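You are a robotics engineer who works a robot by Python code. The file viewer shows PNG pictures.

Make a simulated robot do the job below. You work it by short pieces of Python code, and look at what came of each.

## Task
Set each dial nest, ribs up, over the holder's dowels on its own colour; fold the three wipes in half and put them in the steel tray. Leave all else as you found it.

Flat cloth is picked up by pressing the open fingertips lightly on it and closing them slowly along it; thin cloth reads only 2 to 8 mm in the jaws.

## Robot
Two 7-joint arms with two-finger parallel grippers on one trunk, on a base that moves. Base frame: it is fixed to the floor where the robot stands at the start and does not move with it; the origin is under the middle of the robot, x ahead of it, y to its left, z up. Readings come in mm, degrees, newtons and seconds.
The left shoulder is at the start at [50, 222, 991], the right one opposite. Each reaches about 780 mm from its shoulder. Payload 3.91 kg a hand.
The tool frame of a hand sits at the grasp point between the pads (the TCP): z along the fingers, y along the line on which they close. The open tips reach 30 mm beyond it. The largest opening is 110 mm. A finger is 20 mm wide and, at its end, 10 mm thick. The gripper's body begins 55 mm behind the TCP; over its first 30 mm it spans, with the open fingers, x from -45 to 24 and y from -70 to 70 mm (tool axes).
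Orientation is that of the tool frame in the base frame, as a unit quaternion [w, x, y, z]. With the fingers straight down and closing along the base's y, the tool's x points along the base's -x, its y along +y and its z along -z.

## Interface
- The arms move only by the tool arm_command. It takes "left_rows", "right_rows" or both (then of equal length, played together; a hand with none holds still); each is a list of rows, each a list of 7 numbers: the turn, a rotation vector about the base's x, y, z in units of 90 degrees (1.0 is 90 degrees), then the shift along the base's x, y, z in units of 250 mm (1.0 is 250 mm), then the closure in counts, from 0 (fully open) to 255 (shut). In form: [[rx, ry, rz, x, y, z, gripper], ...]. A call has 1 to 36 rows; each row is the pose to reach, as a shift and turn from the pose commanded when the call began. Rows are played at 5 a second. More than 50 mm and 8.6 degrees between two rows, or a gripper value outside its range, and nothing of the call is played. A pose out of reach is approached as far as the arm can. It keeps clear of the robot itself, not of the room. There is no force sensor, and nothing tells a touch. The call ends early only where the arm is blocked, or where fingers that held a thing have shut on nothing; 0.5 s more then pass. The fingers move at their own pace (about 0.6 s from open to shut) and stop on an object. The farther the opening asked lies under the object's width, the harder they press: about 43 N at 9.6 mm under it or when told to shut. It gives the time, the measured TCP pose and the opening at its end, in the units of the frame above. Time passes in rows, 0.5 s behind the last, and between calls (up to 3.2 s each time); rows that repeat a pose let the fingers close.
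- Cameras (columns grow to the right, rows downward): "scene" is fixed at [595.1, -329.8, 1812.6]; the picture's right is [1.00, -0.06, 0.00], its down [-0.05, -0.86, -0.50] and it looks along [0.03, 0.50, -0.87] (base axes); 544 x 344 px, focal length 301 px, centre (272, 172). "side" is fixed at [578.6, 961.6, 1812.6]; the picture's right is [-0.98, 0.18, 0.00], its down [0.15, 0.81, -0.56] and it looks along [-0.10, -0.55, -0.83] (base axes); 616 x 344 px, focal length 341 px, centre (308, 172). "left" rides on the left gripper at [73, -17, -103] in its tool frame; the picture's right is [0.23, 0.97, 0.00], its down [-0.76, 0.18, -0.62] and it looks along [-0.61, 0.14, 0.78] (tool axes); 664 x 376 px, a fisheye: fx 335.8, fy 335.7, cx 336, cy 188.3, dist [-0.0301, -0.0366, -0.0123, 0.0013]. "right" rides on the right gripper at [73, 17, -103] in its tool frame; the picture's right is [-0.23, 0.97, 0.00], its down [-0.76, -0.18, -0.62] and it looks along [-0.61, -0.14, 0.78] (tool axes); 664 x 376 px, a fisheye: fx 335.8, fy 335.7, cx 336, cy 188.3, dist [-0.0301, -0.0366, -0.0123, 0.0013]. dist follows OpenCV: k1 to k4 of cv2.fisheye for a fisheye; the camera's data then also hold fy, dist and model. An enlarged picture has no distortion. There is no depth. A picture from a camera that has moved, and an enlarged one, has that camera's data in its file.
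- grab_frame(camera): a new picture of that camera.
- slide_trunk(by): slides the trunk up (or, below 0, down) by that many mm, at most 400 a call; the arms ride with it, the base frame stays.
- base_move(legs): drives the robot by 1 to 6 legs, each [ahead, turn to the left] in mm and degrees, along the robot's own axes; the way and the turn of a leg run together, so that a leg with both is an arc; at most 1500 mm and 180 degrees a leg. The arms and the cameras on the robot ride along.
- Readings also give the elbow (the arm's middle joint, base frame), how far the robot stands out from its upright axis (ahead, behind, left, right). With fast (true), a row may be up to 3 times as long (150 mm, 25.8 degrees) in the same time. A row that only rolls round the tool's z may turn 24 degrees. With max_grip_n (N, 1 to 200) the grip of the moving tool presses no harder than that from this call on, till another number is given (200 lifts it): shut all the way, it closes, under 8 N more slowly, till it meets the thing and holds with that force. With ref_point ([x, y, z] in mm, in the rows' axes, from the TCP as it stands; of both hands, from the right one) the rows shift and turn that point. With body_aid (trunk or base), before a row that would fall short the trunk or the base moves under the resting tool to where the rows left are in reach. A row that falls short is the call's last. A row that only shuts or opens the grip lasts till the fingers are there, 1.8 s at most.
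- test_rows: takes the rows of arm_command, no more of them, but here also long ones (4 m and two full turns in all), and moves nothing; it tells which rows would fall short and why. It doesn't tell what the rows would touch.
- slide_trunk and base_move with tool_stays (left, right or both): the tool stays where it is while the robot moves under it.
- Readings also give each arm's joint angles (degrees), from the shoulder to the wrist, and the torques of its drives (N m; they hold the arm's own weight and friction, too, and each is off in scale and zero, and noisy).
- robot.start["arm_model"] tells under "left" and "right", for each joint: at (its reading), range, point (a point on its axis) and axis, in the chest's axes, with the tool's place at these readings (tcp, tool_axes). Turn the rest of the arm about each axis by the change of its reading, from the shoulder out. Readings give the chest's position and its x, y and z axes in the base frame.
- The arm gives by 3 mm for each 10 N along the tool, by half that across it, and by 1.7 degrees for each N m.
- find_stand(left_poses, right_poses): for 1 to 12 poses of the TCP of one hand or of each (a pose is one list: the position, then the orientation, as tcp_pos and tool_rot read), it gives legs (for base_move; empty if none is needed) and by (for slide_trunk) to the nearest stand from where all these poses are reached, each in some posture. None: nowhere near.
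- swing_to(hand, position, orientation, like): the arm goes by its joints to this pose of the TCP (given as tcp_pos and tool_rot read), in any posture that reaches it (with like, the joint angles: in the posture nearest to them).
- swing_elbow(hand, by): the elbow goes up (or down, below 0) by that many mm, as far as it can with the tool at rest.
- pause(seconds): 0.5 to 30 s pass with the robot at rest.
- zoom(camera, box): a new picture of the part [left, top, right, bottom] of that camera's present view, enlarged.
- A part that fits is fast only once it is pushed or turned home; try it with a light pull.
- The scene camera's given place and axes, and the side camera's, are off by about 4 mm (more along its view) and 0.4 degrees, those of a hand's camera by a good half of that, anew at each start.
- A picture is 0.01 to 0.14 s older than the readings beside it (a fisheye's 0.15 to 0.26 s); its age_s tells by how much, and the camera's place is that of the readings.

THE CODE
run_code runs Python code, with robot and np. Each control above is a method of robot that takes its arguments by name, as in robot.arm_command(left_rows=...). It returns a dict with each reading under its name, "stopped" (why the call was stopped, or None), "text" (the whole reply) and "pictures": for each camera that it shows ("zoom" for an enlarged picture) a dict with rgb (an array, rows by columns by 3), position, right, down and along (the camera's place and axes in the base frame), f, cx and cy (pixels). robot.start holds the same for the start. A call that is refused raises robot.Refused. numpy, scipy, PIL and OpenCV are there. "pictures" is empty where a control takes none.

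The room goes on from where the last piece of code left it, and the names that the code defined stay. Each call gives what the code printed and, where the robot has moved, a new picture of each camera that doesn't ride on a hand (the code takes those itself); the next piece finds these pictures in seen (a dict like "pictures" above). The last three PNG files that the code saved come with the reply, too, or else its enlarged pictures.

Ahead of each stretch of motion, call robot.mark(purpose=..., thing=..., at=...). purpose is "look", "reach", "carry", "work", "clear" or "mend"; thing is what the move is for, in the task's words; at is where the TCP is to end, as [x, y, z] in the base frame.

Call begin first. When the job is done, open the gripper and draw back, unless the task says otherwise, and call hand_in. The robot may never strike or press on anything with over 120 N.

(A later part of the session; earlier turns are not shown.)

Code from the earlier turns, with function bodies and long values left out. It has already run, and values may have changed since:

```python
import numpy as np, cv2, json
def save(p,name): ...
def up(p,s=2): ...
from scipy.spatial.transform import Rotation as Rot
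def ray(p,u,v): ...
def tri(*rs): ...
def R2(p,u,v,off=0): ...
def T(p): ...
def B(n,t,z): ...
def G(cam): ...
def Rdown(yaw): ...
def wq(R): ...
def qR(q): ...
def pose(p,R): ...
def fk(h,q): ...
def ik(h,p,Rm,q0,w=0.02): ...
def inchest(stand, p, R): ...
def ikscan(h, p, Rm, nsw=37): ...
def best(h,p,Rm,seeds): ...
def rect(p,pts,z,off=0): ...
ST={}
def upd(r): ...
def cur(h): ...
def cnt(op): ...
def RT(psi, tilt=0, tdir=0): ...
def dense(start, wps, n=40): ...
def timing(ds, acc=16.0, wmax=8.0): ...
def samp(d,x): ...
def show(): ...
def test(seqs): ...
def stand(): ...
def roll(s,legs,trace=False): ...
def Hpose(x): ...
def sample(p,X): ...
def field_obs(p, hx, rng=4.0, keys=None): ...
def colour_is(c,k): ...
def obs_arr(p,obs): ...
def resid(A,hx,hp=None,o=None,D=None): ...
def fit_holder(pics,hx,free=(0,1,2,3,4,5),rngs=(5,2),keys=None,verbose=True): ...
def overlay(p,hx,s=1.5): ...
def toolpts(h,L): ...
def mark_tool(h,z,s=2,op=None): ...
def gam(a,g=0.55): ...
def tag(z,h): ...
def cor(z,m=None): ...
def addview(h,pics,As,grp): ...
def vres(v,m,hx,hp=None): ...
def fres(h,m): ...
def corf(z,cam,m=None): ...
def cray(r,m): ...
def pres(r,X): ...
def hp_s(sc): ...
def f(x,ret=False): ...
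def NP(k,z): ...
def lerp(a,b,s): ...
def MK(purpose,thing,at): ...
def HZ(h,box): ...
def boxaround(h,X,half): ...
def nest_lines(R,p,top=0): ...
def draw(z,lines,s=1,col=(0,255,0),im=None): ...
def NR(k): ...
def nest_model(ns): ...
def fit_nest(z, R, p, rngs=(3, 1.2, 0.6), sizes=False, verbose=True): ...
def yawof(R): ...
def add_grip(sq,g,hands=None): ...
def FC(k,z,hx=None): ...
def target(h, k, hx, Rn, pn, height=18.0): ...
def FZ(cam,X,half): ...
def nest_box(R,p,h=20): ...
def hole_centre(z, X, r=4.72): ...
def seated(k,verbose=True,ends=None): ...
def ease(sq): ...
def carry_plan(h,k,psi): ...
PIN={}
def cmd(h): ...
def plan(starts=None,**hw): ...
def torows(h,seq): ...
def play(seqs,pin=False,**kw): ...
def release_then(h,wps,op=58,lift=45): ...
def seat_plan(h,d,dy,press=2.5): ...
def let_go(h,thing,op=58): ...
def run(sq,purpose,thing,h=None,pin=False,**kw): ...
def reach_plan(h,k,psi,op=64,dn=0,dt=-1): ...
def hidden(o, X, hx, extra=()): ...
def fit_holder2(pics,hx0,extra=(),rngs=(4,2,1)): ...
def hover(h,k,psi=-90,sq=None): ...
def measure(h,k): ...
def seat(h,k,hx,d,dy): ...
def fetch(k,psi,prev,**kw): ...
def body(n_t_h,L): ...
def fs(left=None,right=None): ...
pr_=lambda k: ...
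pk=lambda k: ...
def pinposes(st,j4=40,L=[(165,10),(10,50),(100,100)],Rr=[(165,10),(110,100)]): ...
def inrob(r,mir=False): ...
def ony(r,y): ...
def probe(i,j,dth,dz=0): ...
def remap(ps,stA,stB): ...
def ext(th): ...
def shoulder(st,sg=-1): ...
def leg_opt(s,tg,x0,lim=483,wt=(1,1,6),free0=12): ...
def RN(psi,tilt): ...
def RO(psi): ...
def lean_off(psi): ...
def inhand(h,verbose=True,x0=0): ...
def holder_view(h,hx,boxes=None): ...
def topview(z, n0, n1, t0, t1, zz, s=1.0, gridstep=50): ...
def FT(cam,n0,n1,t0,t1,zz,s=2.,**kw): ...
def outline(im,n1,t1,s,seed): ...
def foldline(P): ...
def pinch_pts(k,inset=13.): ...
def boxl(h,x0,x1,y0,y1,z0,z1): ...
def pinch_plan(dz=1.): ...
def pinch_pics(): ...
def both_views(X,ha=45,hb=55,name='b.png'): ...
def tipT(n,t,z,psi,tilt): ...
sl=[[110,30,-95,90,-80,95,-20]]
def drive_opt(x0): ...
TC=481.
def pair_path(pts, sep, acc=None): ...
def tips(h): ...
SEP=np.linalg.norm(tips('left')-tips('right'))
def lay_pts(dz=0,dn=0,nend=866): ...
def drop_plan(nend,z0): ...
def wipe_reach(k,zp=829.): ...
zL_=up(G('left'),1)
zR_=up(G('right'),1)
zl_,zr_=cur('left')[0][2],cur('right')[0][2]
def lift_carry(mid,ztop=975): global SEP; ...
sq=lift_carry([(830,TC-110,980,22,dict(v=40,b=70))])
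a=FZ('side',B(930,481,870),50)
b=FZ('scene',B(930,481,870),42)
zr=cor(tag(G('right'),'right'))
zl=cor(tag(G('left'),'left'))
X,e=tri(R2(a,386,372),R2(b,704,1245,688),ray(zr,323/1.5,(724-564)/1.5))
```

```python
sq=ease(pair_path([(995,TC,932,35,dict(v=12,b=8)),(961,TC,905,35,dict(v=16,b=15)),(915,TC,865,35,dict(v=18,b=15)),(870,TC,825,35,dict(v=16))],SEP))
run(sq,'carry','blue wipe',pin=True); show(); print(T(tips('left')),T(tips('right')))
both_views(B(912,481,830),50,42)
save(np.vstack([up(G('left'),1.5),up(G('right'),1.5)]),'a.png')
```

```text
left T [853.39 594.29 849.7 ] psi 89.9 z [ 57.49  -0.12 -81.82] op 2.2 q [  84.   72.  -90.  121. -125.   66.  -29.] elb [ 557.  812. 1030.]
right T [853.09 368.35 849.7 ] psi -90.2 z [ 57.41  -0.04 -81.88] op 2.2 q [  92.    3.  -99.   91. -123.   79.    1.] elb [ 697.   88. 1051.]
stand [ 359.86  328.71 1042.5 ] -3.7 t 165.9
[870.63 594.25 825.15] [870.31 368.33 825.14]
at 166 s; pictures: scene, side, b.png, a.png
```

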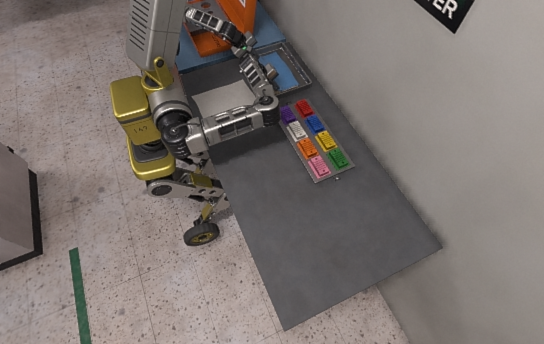

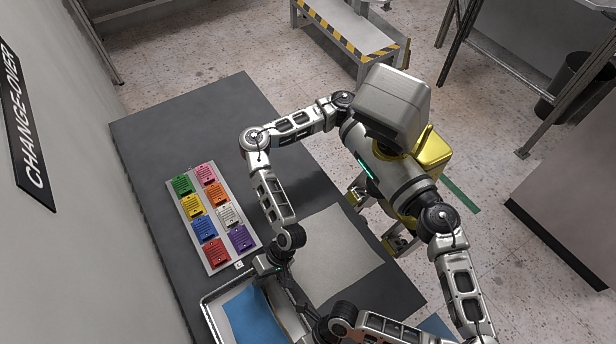

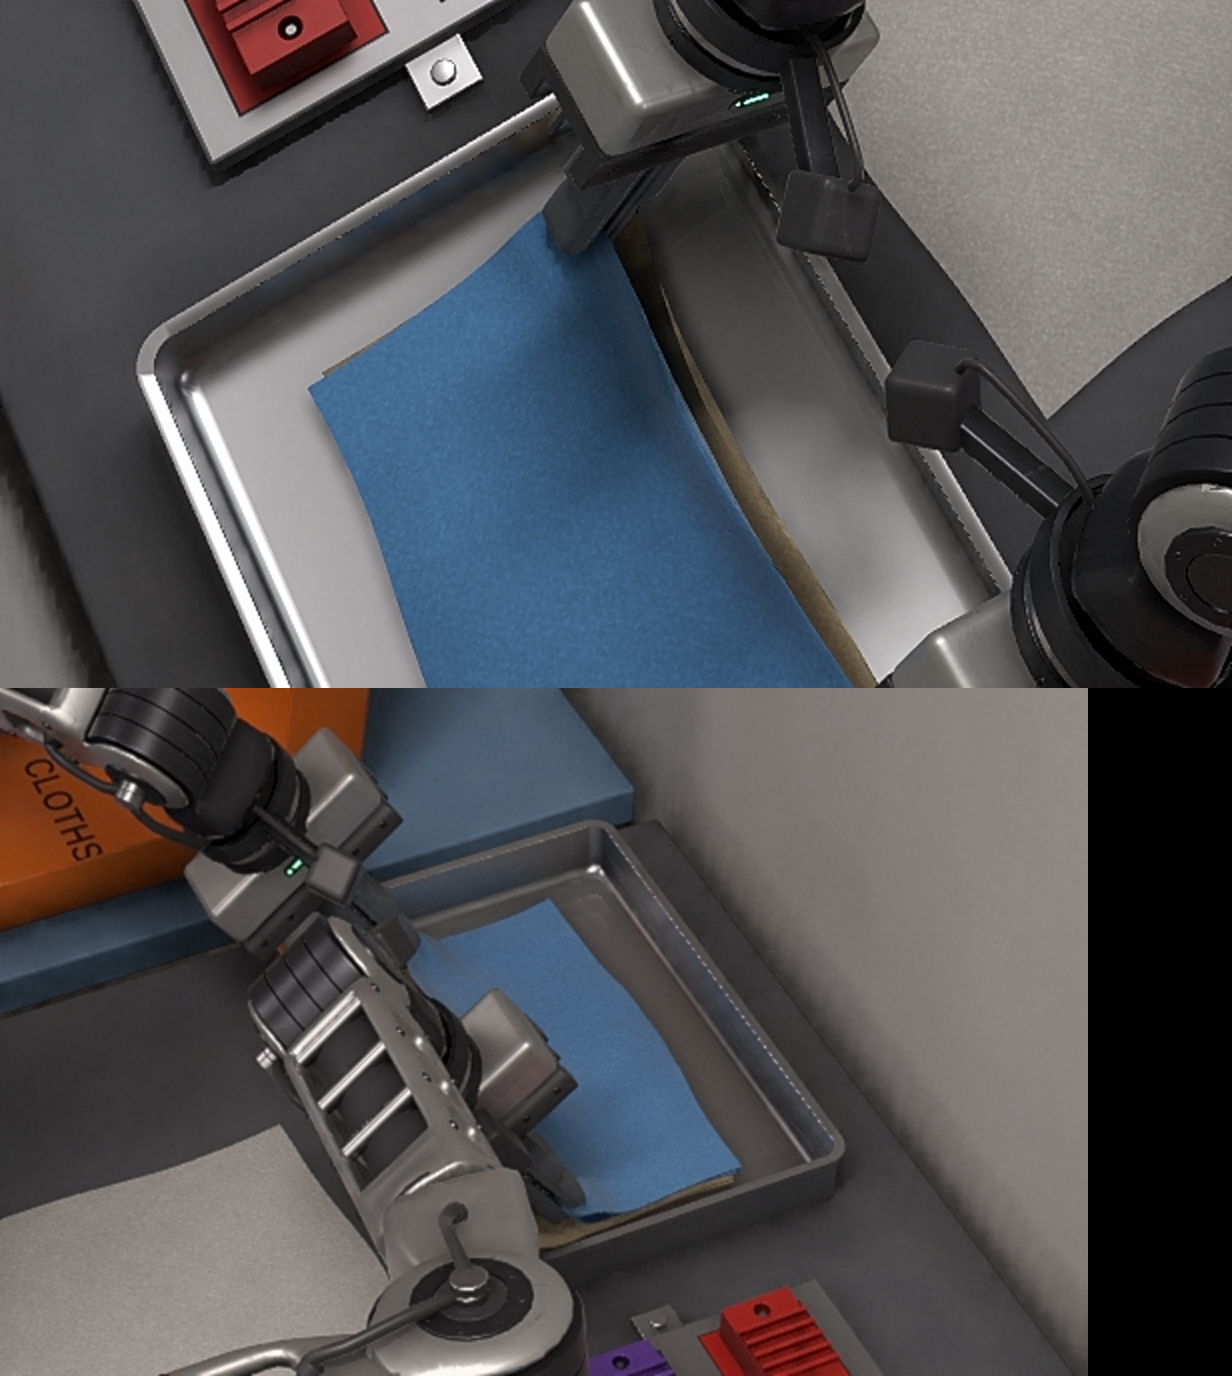

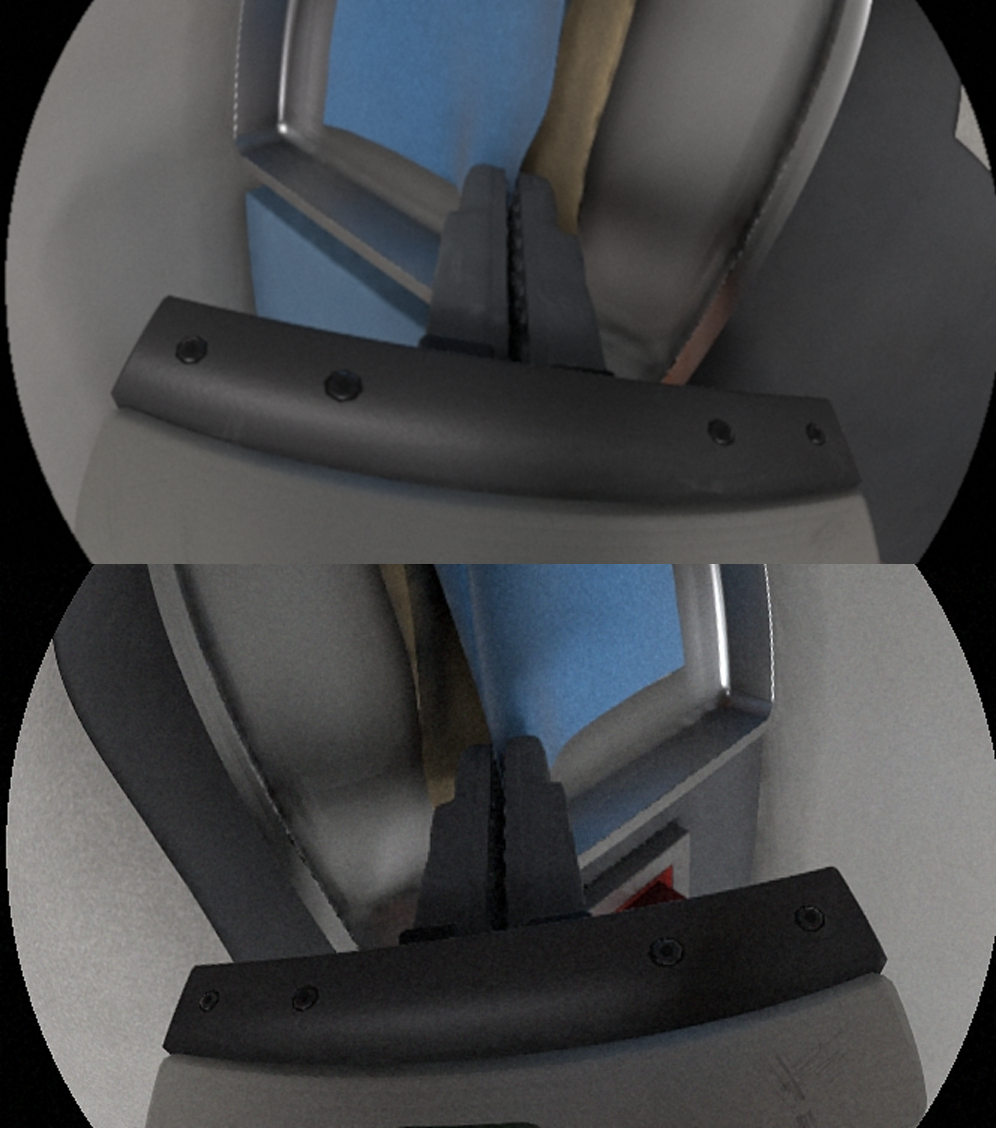

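```python
run(drop_plan(870,825),'clear','blue wipe',pin=True)
sq=wipe_reach('grey'); print(len(sq['left']))
run(sq,'reach','grey wipe',pin=True); show()
save(np.hstack([G('left')['rgb'],G('right')['rgb']]),'c.png')
both_views(B(912,481,830),50,42)
```

```text
11
Traceback (most recent call last):
  File "code80", line 4, in <module>
    run(sq,'reach','grey wipe',pin=True); show()
    ~~~^^^^^^^^^^^^^^^^^^^^^^^^^^^^^^^^^
  File "code34", line 7, in run
    assert t.startswith('every'),t
           ~~~~~~~~~~~~^^^^^^^^^
AssertionError: left hand would fall short: row 7, 8, 9, 10, 11 (row 7: joint 4 at its end (1 is at the shoulder); short by 13.0 mm and 1.0 degrees; the last pose is in reach with the trunk moved by 50.0 mm; with body_aid the robot looks for a place from which the rows are in reach)
at 168 s; pictures: scene, side
```

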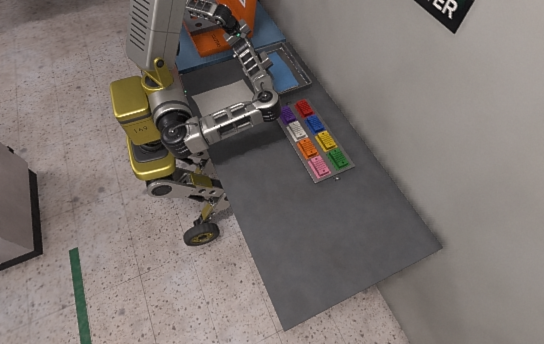

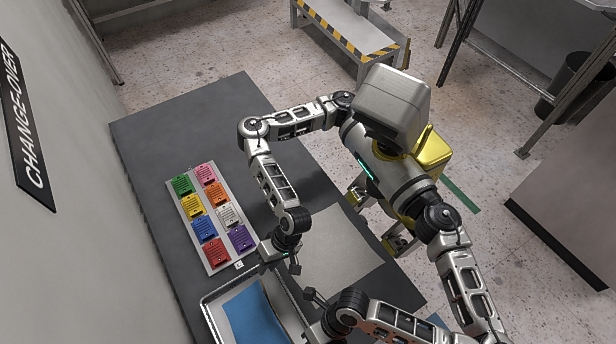

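```python
a_,b_,psi=pinch_pts('grey')
for hd in(-3.7,0,2.3):
    st=[360,329,hd,1042]; print(hd,[(lambda r:(r[0][3].round(1),round(r[1],1)))(best('left',*inchest(st,[*a_,z],Rdown(psi)),sl)) for z in(829,852)])
s=stand(); ax=B(s[0],s[1],0); q=Rot.from_euler('z',6,degrees=True).apply(cur('left')[0]-ax)+ax
MK('reach','grey wipe',q); r=upd(robot.base_move(legs=[[0,6]])); PIN.clear(); print(r['stopped']); show()
sq=wipe_reach('grey'); print(len(sq['left']),min(np.linalg.norm(a[0]-b[0]) for a,b in zip(sq['left'],sq['right'])))
run(sq,'reach','grey wipe',pin=True); show()
save(np.hstack([G('left')['rgb'],G('right')['rgb']]),'c.png')
both_views(B(912,481,830),50,42)
```

```text
-3.7 [(np.float64(141.0), np.float64(13.2)), (np.float64(141.0), np.float64(14.2))]
0 [(np.float64(141.0), np.float64(0.9)), (np.float64(141.0), np.float64(1.8))]
2.3 [(np.float64(139.3), np.float64(0.0)), (np.float64(139.5), np.float64(0.0))]
None
left T [787.61 639.57 914.  ] psi 95.9 z [ 46.64   4.68 -88.33] op 23.3 q [  95.   74.  -87.  125. -107.   79.  -34.] elb [ 495.  833. 1052.]
right T [810.81 414.9  913.9 ] psi -84.2 z [ 47.2    5.08 -88.01] op 23.3 q [  98.    4.  -91.   95. -110.   88.   -2.] elb [ 717.  117. 1085.]
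stand [ 364.86  323.94 1042.  ] 2.2 t 169.0
11 225.84615985582383
left T [633.99 495.05 831.6 ] psi 90.8 z [   0.28   -0.05 -100.  ] op 42.2 q [ 89.  52. -94. 140. -94.  87.  -3.] elb [ 593.  781. 1036.]
right T [636.65 268.16 831.8 ] psi -89.1 z [   0.16    0.11 -100.  ] op 42.5 q [ 85.  30. -90. 133. -95.  91.  14.] elb [ 694.  -15. 1020.]
stand [ 364.86  323.94 1041.4 ] 2.2 t 171.6
at 172 s; pictures: scene, side, c.png, b.png
```

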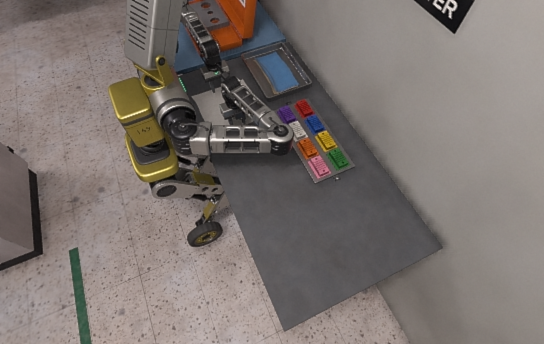

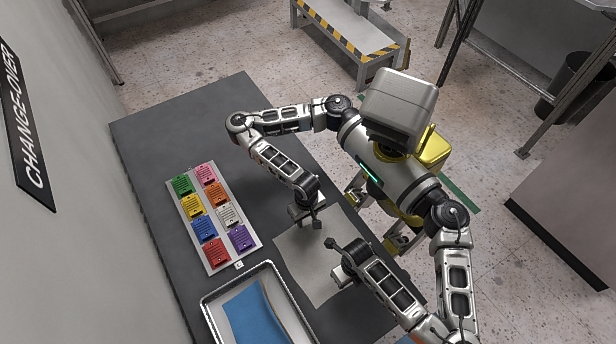

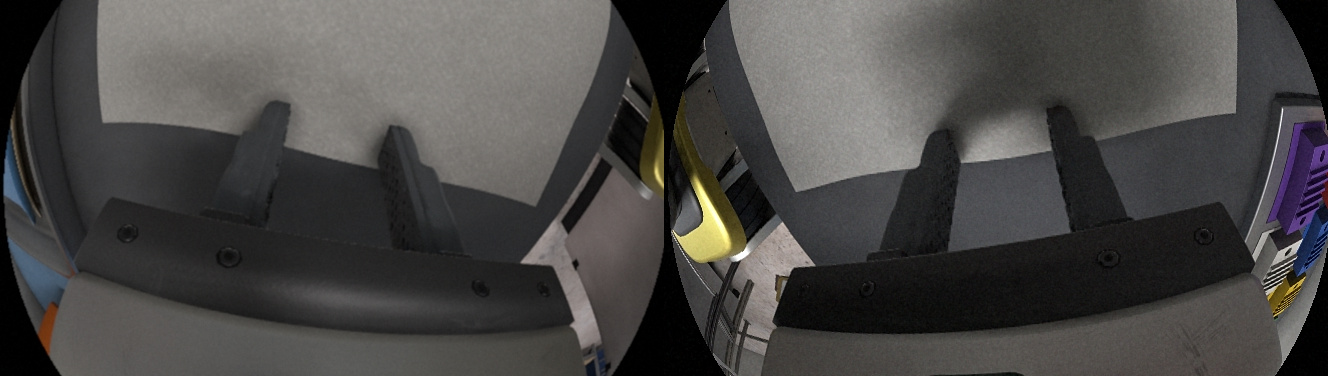

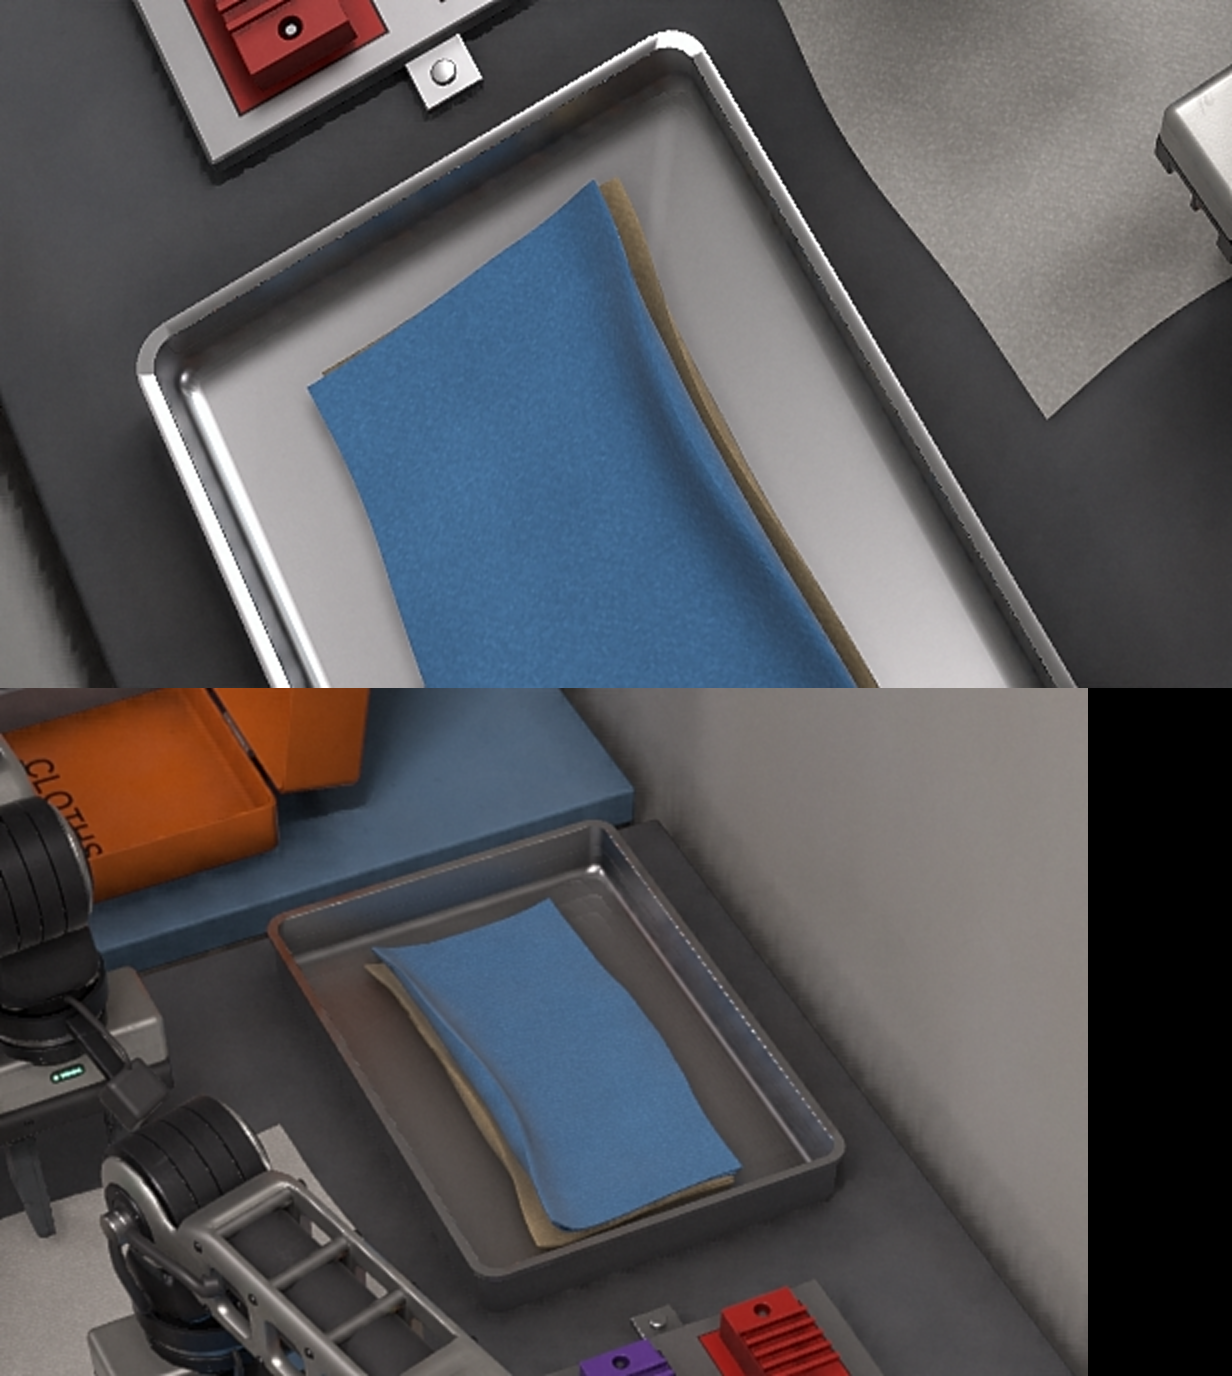

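```python
a=FZ('side',B(912,481,830),50); b=FZ('scene',B(912,481,830),42)
X,e=tri(R2(a,596,180),R2(b,553,1218,688)); print('blue fold corner R',T(X),e)
X,e=tri(R2(a,308,387),R2(b,741,1168,688)); print('blue free corner R',T(X),e)
zl=HZ('left',[0,70,110,240]); 
zz=FZ('scene',B(900,481,815),27); save(gam(up(zz),0.8),'a.png'); save(gam(zl['rgb'],0.7),'b.png')
t1,_=FT('side',790,1035,310,650,810,2); t2,_=FT('scene',790,1035,310,650,810,2)
save(np.hstack([t1,t2]),'c.png')
```

```text
blue fold corner R [856.7  356.73 826.39] [0.7309525435550772, 0.7309525435548503]
blue free corner R [977.25 362.24 809.01] [0.33586572073721704, 0.3358657207371078]
at 172 s; pictures: a.png, b.png, c.png
```

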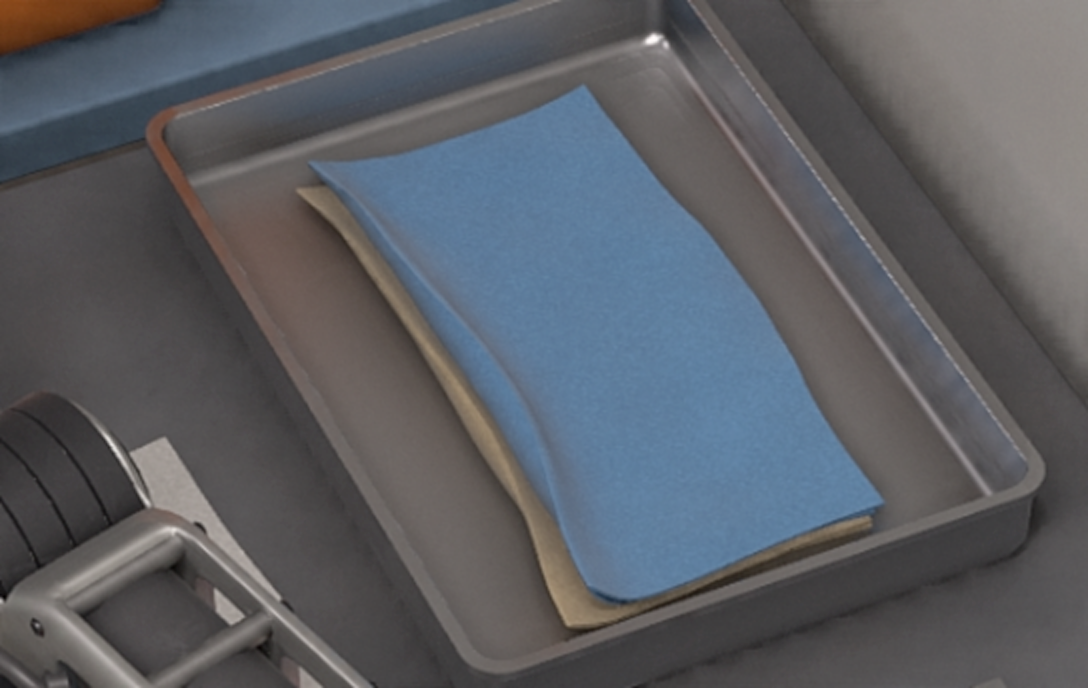

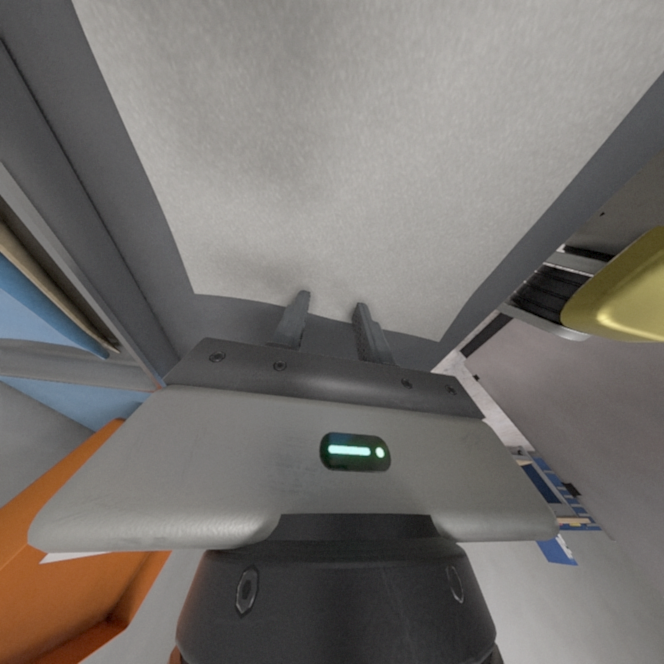

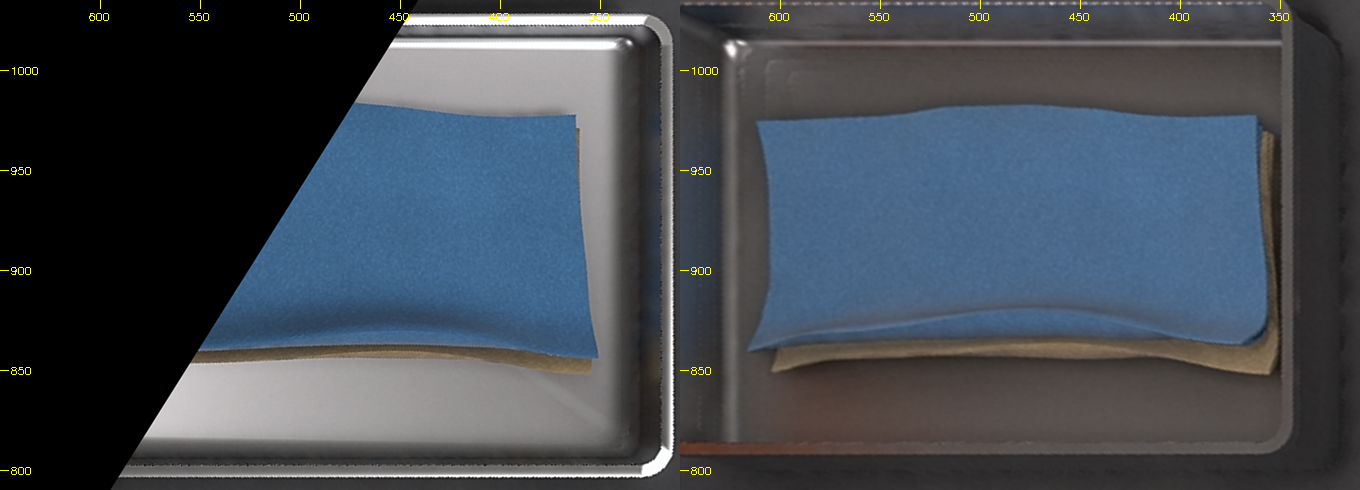

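```python
MK('work','grey wipe',cmd('left')[0]); r=play(pinch_plan(0.),pin=True); show()
assert 1.5<ST['left_opening']<8 and 1.5<ST['right_opening']<8
pinch_pics()
def lift_carry(mid,end):
    global SEP
    SEP=np.linalg.norm((cmd('left')[0]-cmd('right')[0])[:2]); W={}
    for h,sg in(('left',1),('right',-1)):
        p,R=cmd(h); W[h]=[dict(p=p+[0,0,30],v=12,b=1),dict(p=np.r_[p[:2],1012],v=26,b=45)]
        for n,t,z,tl,ex in mid+end:
            q,Rq=tipT(n,t+sg*SEP/2,z,90*sg,tl); W[h].append(dict(p=q,R=Rq,**ex))
    sq=plan(**W); d=[np.linalg.norm(a[0]-b[0]) for a,b in zip(sq['left'],sq['right'])]
    print(len(d),'sep',min(d),max(d)); return sq
sq=lift_carry([(810,TC-30,982,20,dict(v=38,b=50))],[(955,TC,974,35,dict(v=30,b=15)),(980,TC,953,35,dict(v=12))])
run(sq,'carry','grey wipe',pin=True); show(); print(T(tips('left')),T(tips('right')))
both_views(B(930,481,870),50,42)
save(np.vstack([up(G('left'),1.5),up(G('right'),1.5)]),'c.png')
```

```text
left T [634.49 494.42 831.6 ] psi 90.8 z [   0.89    0.13 -100.  ] op 2.2 q [ 89.  52. -94. 140. -95.  87.  -3.] elb [ 593.  780. 1036.]
right T [636.29 268.62 831.8 ] psi -89.1 z [  -0.28    0.05 -100.  ] op 2.2 q [ 85.  30. -90. 133. -94.  91.  14.] elb [ 694.  -14. 1019.]
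stand [ 364.9   324.03 1041.1 ] 2.2 t 174.8
22 sep 226.45791985397054 226.5629477311523
left T [962.56 594.45 977.5 ] psi 90.2 z [ 57.43   0.39 -81.87] op 2.4 q [  96.   44.  -82.   84. -108.   75.  -51.] elb [ 621.  753. 1068.]
right T [962.41 367.81 977.5 ] psi -90.0 z [ 57.52  -0.07 -81.8 ] op 2.2 q [ 104.    4.  -94.   66. -108.   78.  -23.] elb [ 712.  117. 1113.]
stand [ 364.9   324.03 1041.4 ] 2.2 t 179.7
[979.79 594.57 952.94] [979.66 367.79 952.96]
at 181 s; pictures: scene, side, a.png, b.png, c.png
```

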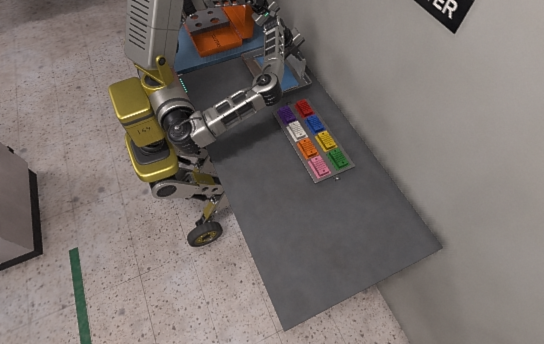

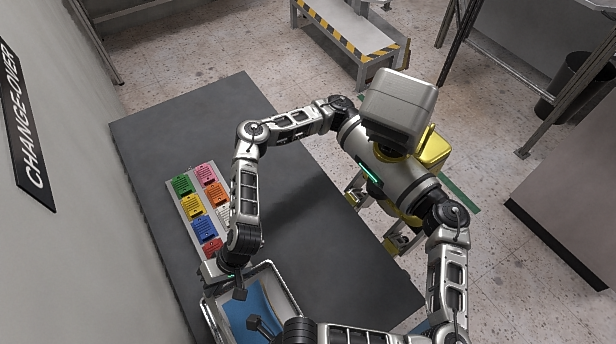

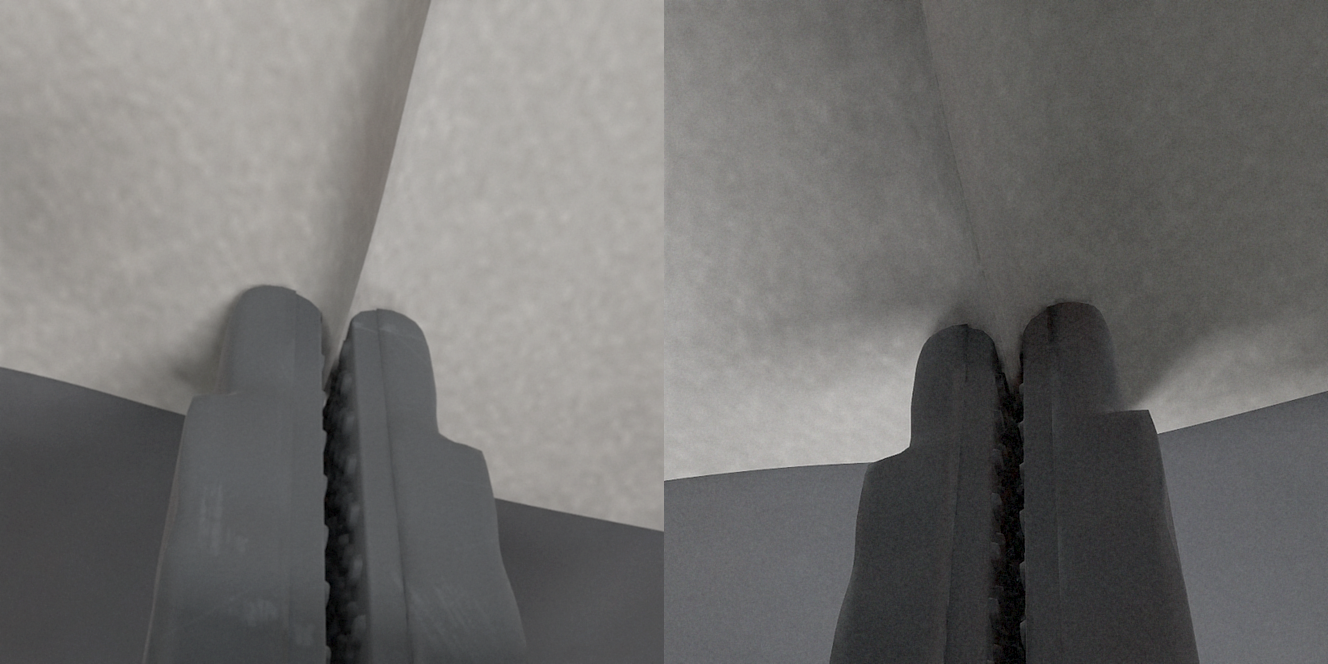

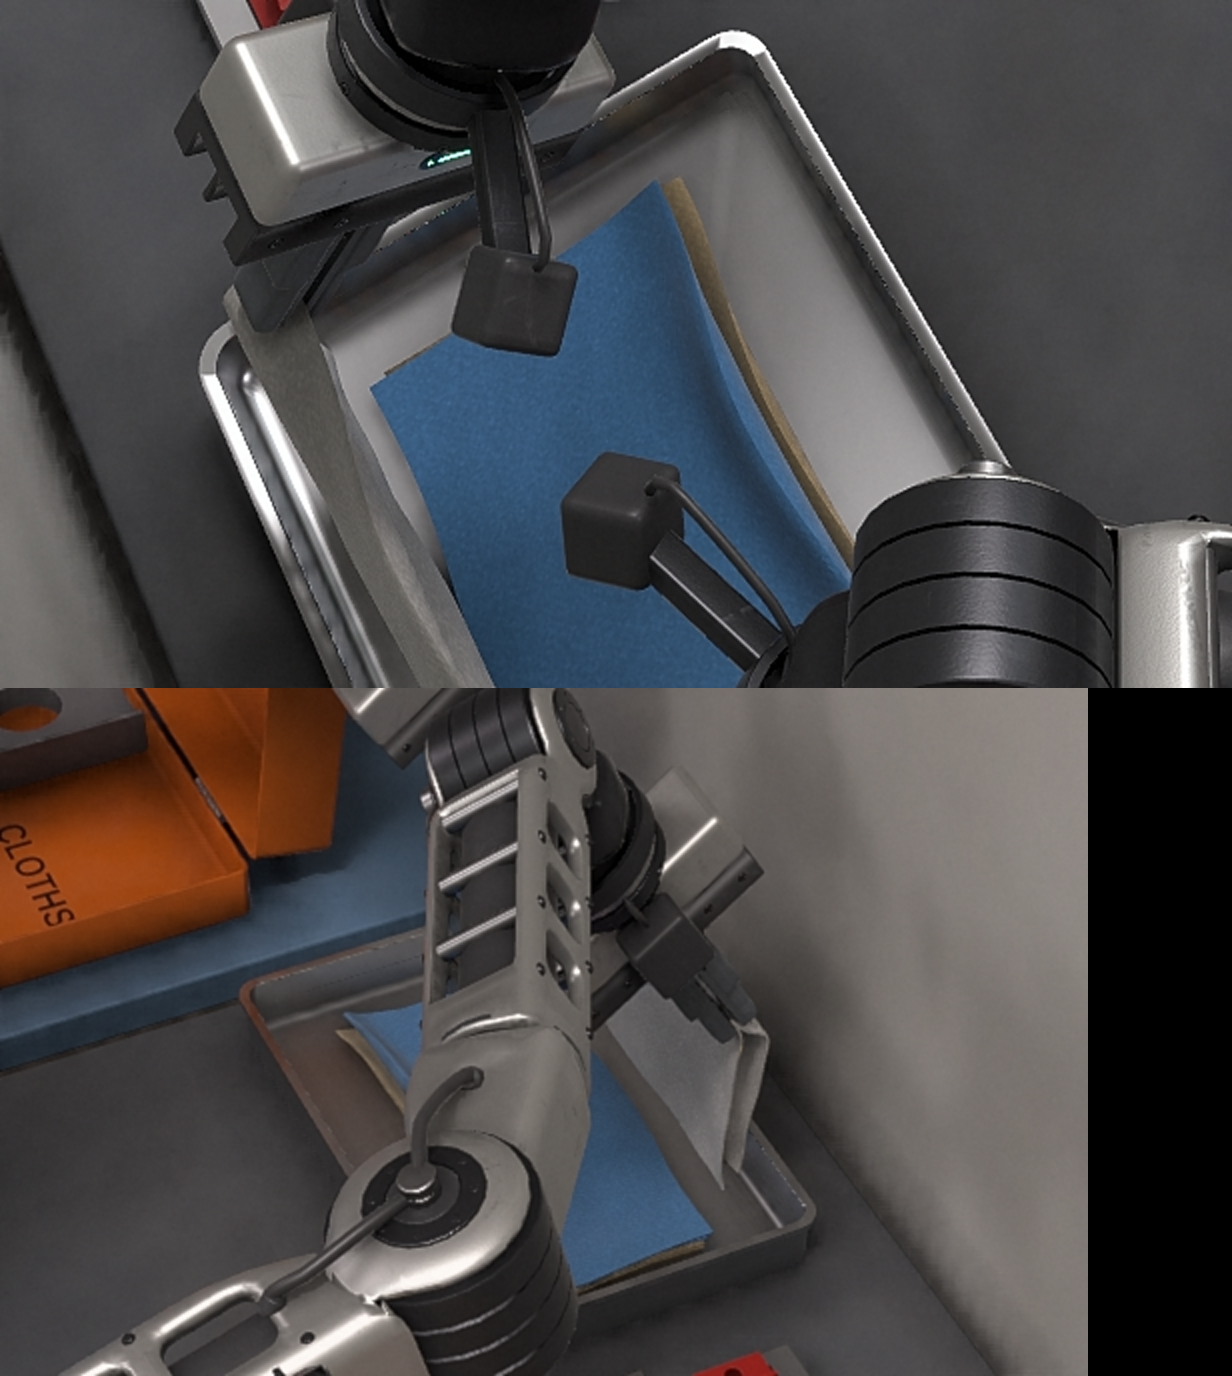

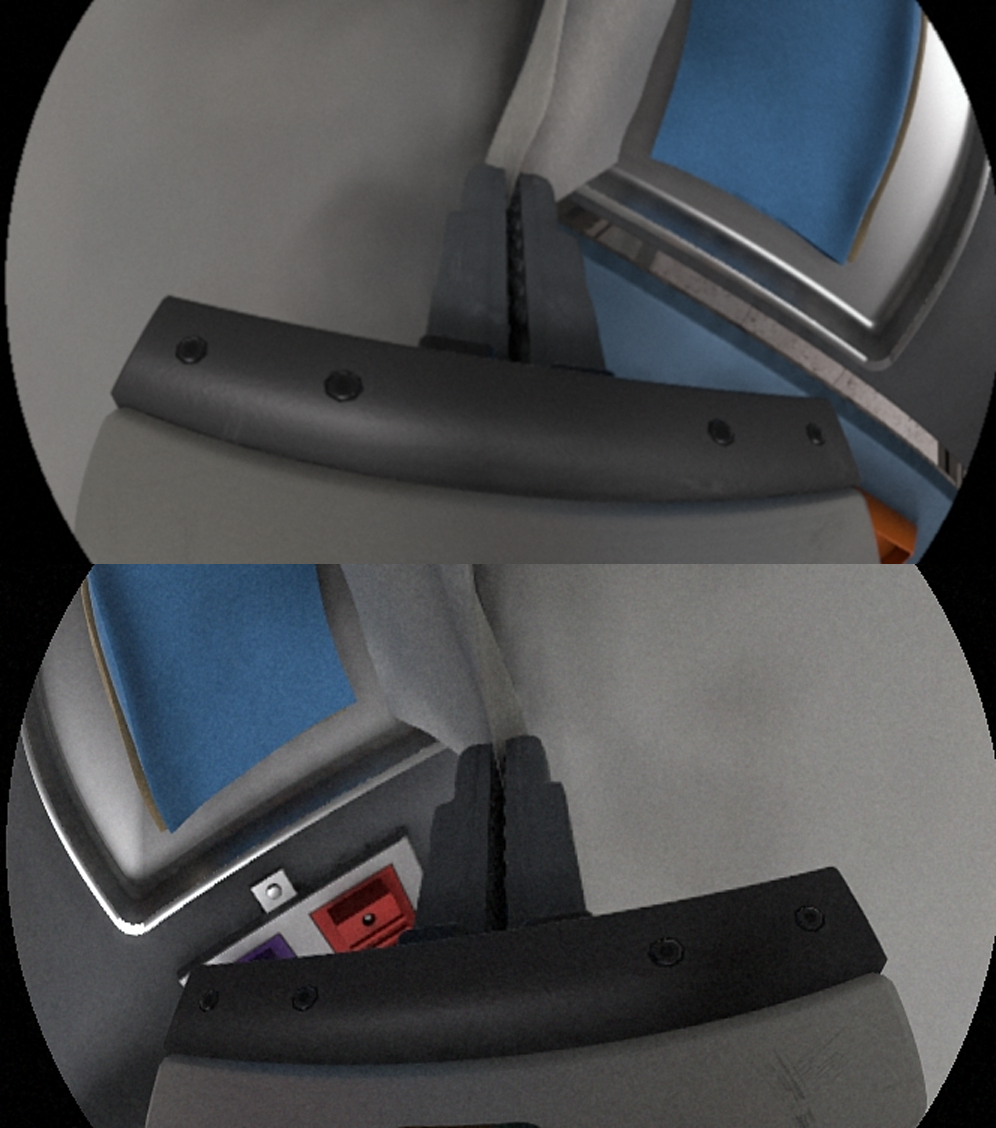

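```python
sq=ease(pair_path([(978,TC,938,35,dict(v=12,b=8)),(945,TC,911,35,dict(v=16,b=15)),(898,TC,870,35,dict(v=18,b=15)),(853,TC,829,35,dict(v=16))],SEP))
run(sq,'carry','grey wipe',pin=True); show(); print(T(tips('left')),T(tips('right')))
both_views(B(912,481,830),50,42)
save(np.vstack([up(G('left'),1.5),up(G('right'),1.5)]),'a.png')
```

```text
left T [835.84 594.22 853.1 ] psi 90.1 z [ 57.3    0.28 -81.96] op 2.4 q [  83.   64.  -88.  120. -125.   68.  -30.] elb [ 541.  814. 1024.]
right T [835.59 368.15 853.2 ] psi -90.1 z [ 57.36  -0.22 -81.91] op 2.2 q [  97.    9. -104.  101. -121.   80.   10.] elb [ 718.   88. 1075.]
stand [ 364.9   324.03 1042.1 ] 2.2 t 184.6
[853.03 594.3  828.51] [852.8  368.08 828.63]
at 185 s; pictures: scene, side, b.png, a.png
```

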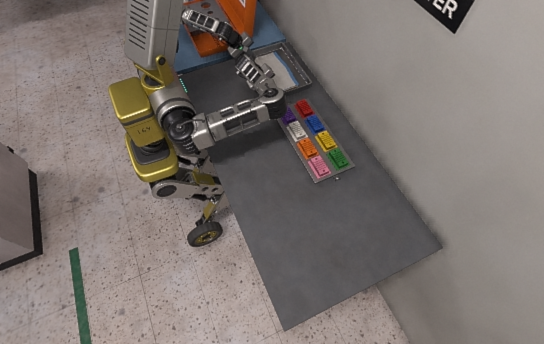

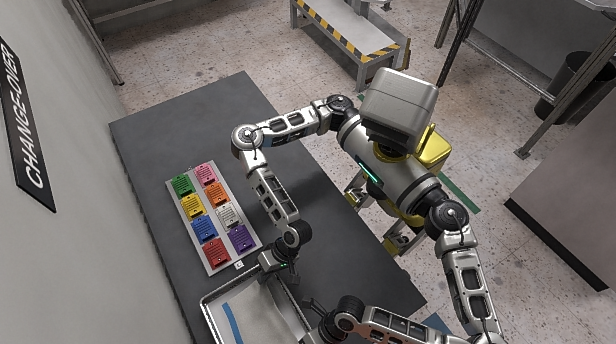

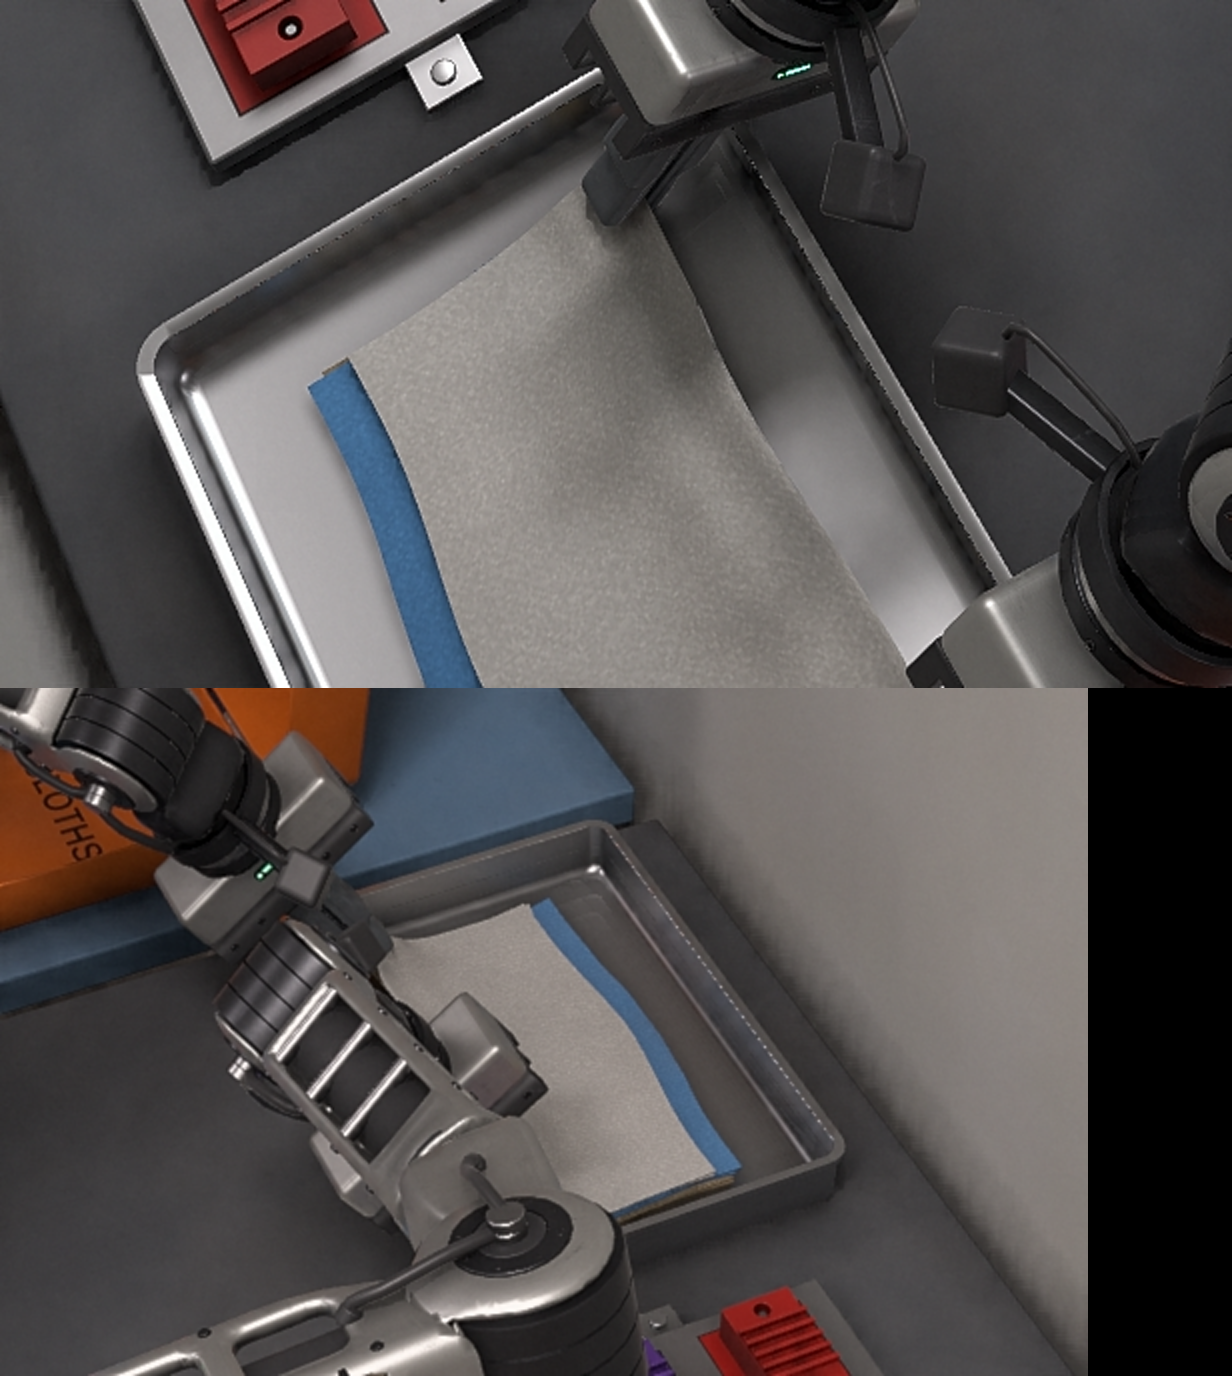

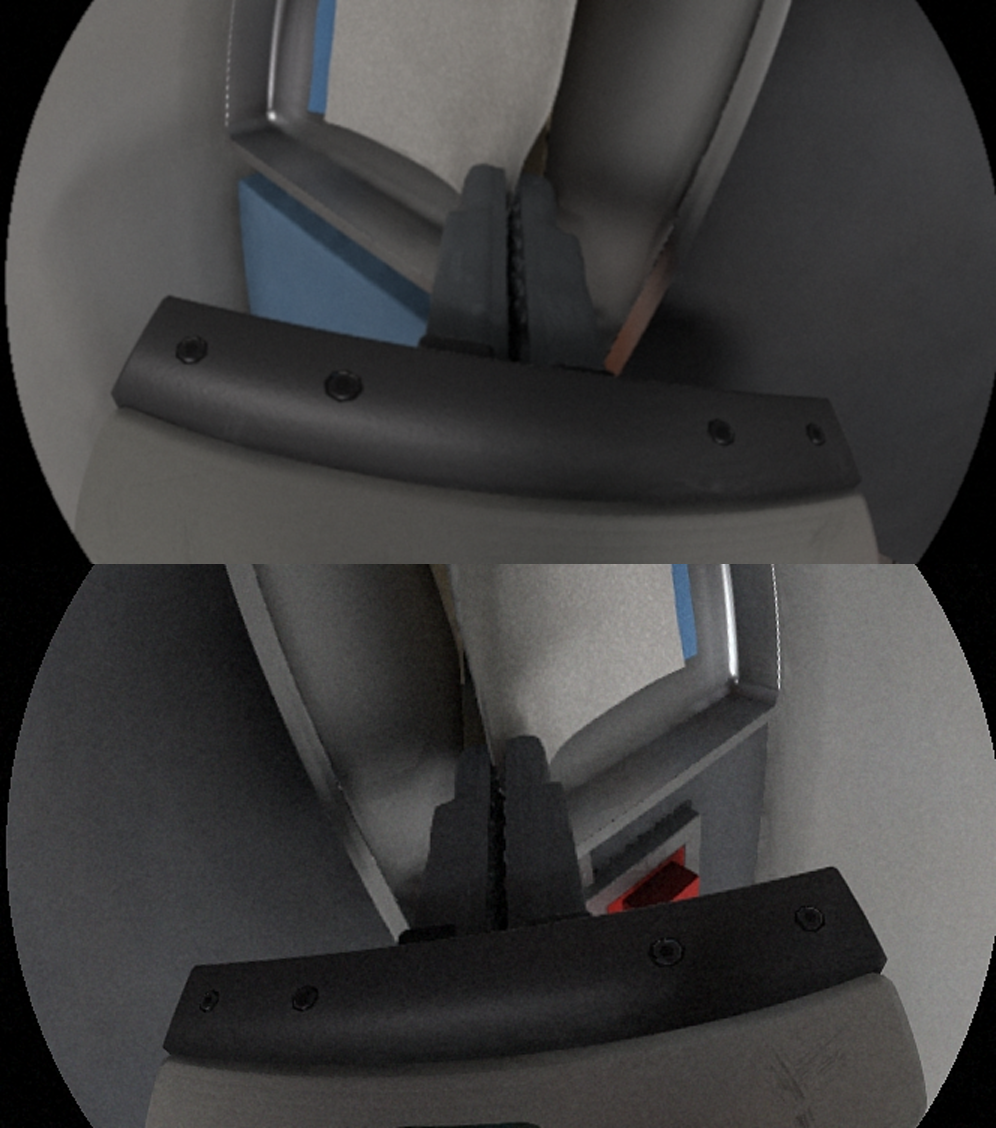

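```python
first={h:(*cmd(h),16.) for h in('left','right')}; W={'left':[],'right':[]}
for h,sg in(('left',1),('right',-1)):
    for n,z,tl,ex in((838,837,35,dict(v=10,b=6,g=16)),(812,897,28,dict(g=24,b=25))):
        p,R=tipT(n,TC+sg*SEP/2,z,90*sg,tl); W[h].append(dict(p=p,R=R,**ex))
    W[h].append(dict(p=B(680,530 if sg>0 else 240,975),R=RT(90*sg),g=110))
rest=plan(starts=first,**W); sq={h:[first[h]]+rest[h] for h in first}; print(len(sq['left']))
run(sq,'clear','grey wipe'); show()
a,b=both_views(B(912,481,830),50,42)
zz=FZ('scene',B(900,481,815),27); save(gam(up(zz),0.8),'a.png')
t1,_=FT('side',790,1035,310,650,815,2); t2,_=FT('scene',790,1035,310,650,815,2)
save(np.hstack([t1,t2]),'c.png')
```

```text
11
left T [679.87 530.17 975.3 ] psi 89.8 z [   0.5     0.34 -100.  ] op 110.0 q [103.  55. -77. 126. -70. 104. -18.] elb [ 576.  789. 1089.]
right T [680.24 240.22 975.3 ] psi -90.0 z [   0.11   -0.17 -100.  ] op 110.0 q [106.  36. -80. 123. -69.  99.   2.] elb [ 671.  -44. 1115.]
stand [ 364.9   324.03 1042.6 ] 2.2 t 187.5
at 188 s; pictures: scene, side, b.png, a.png, c.png
```

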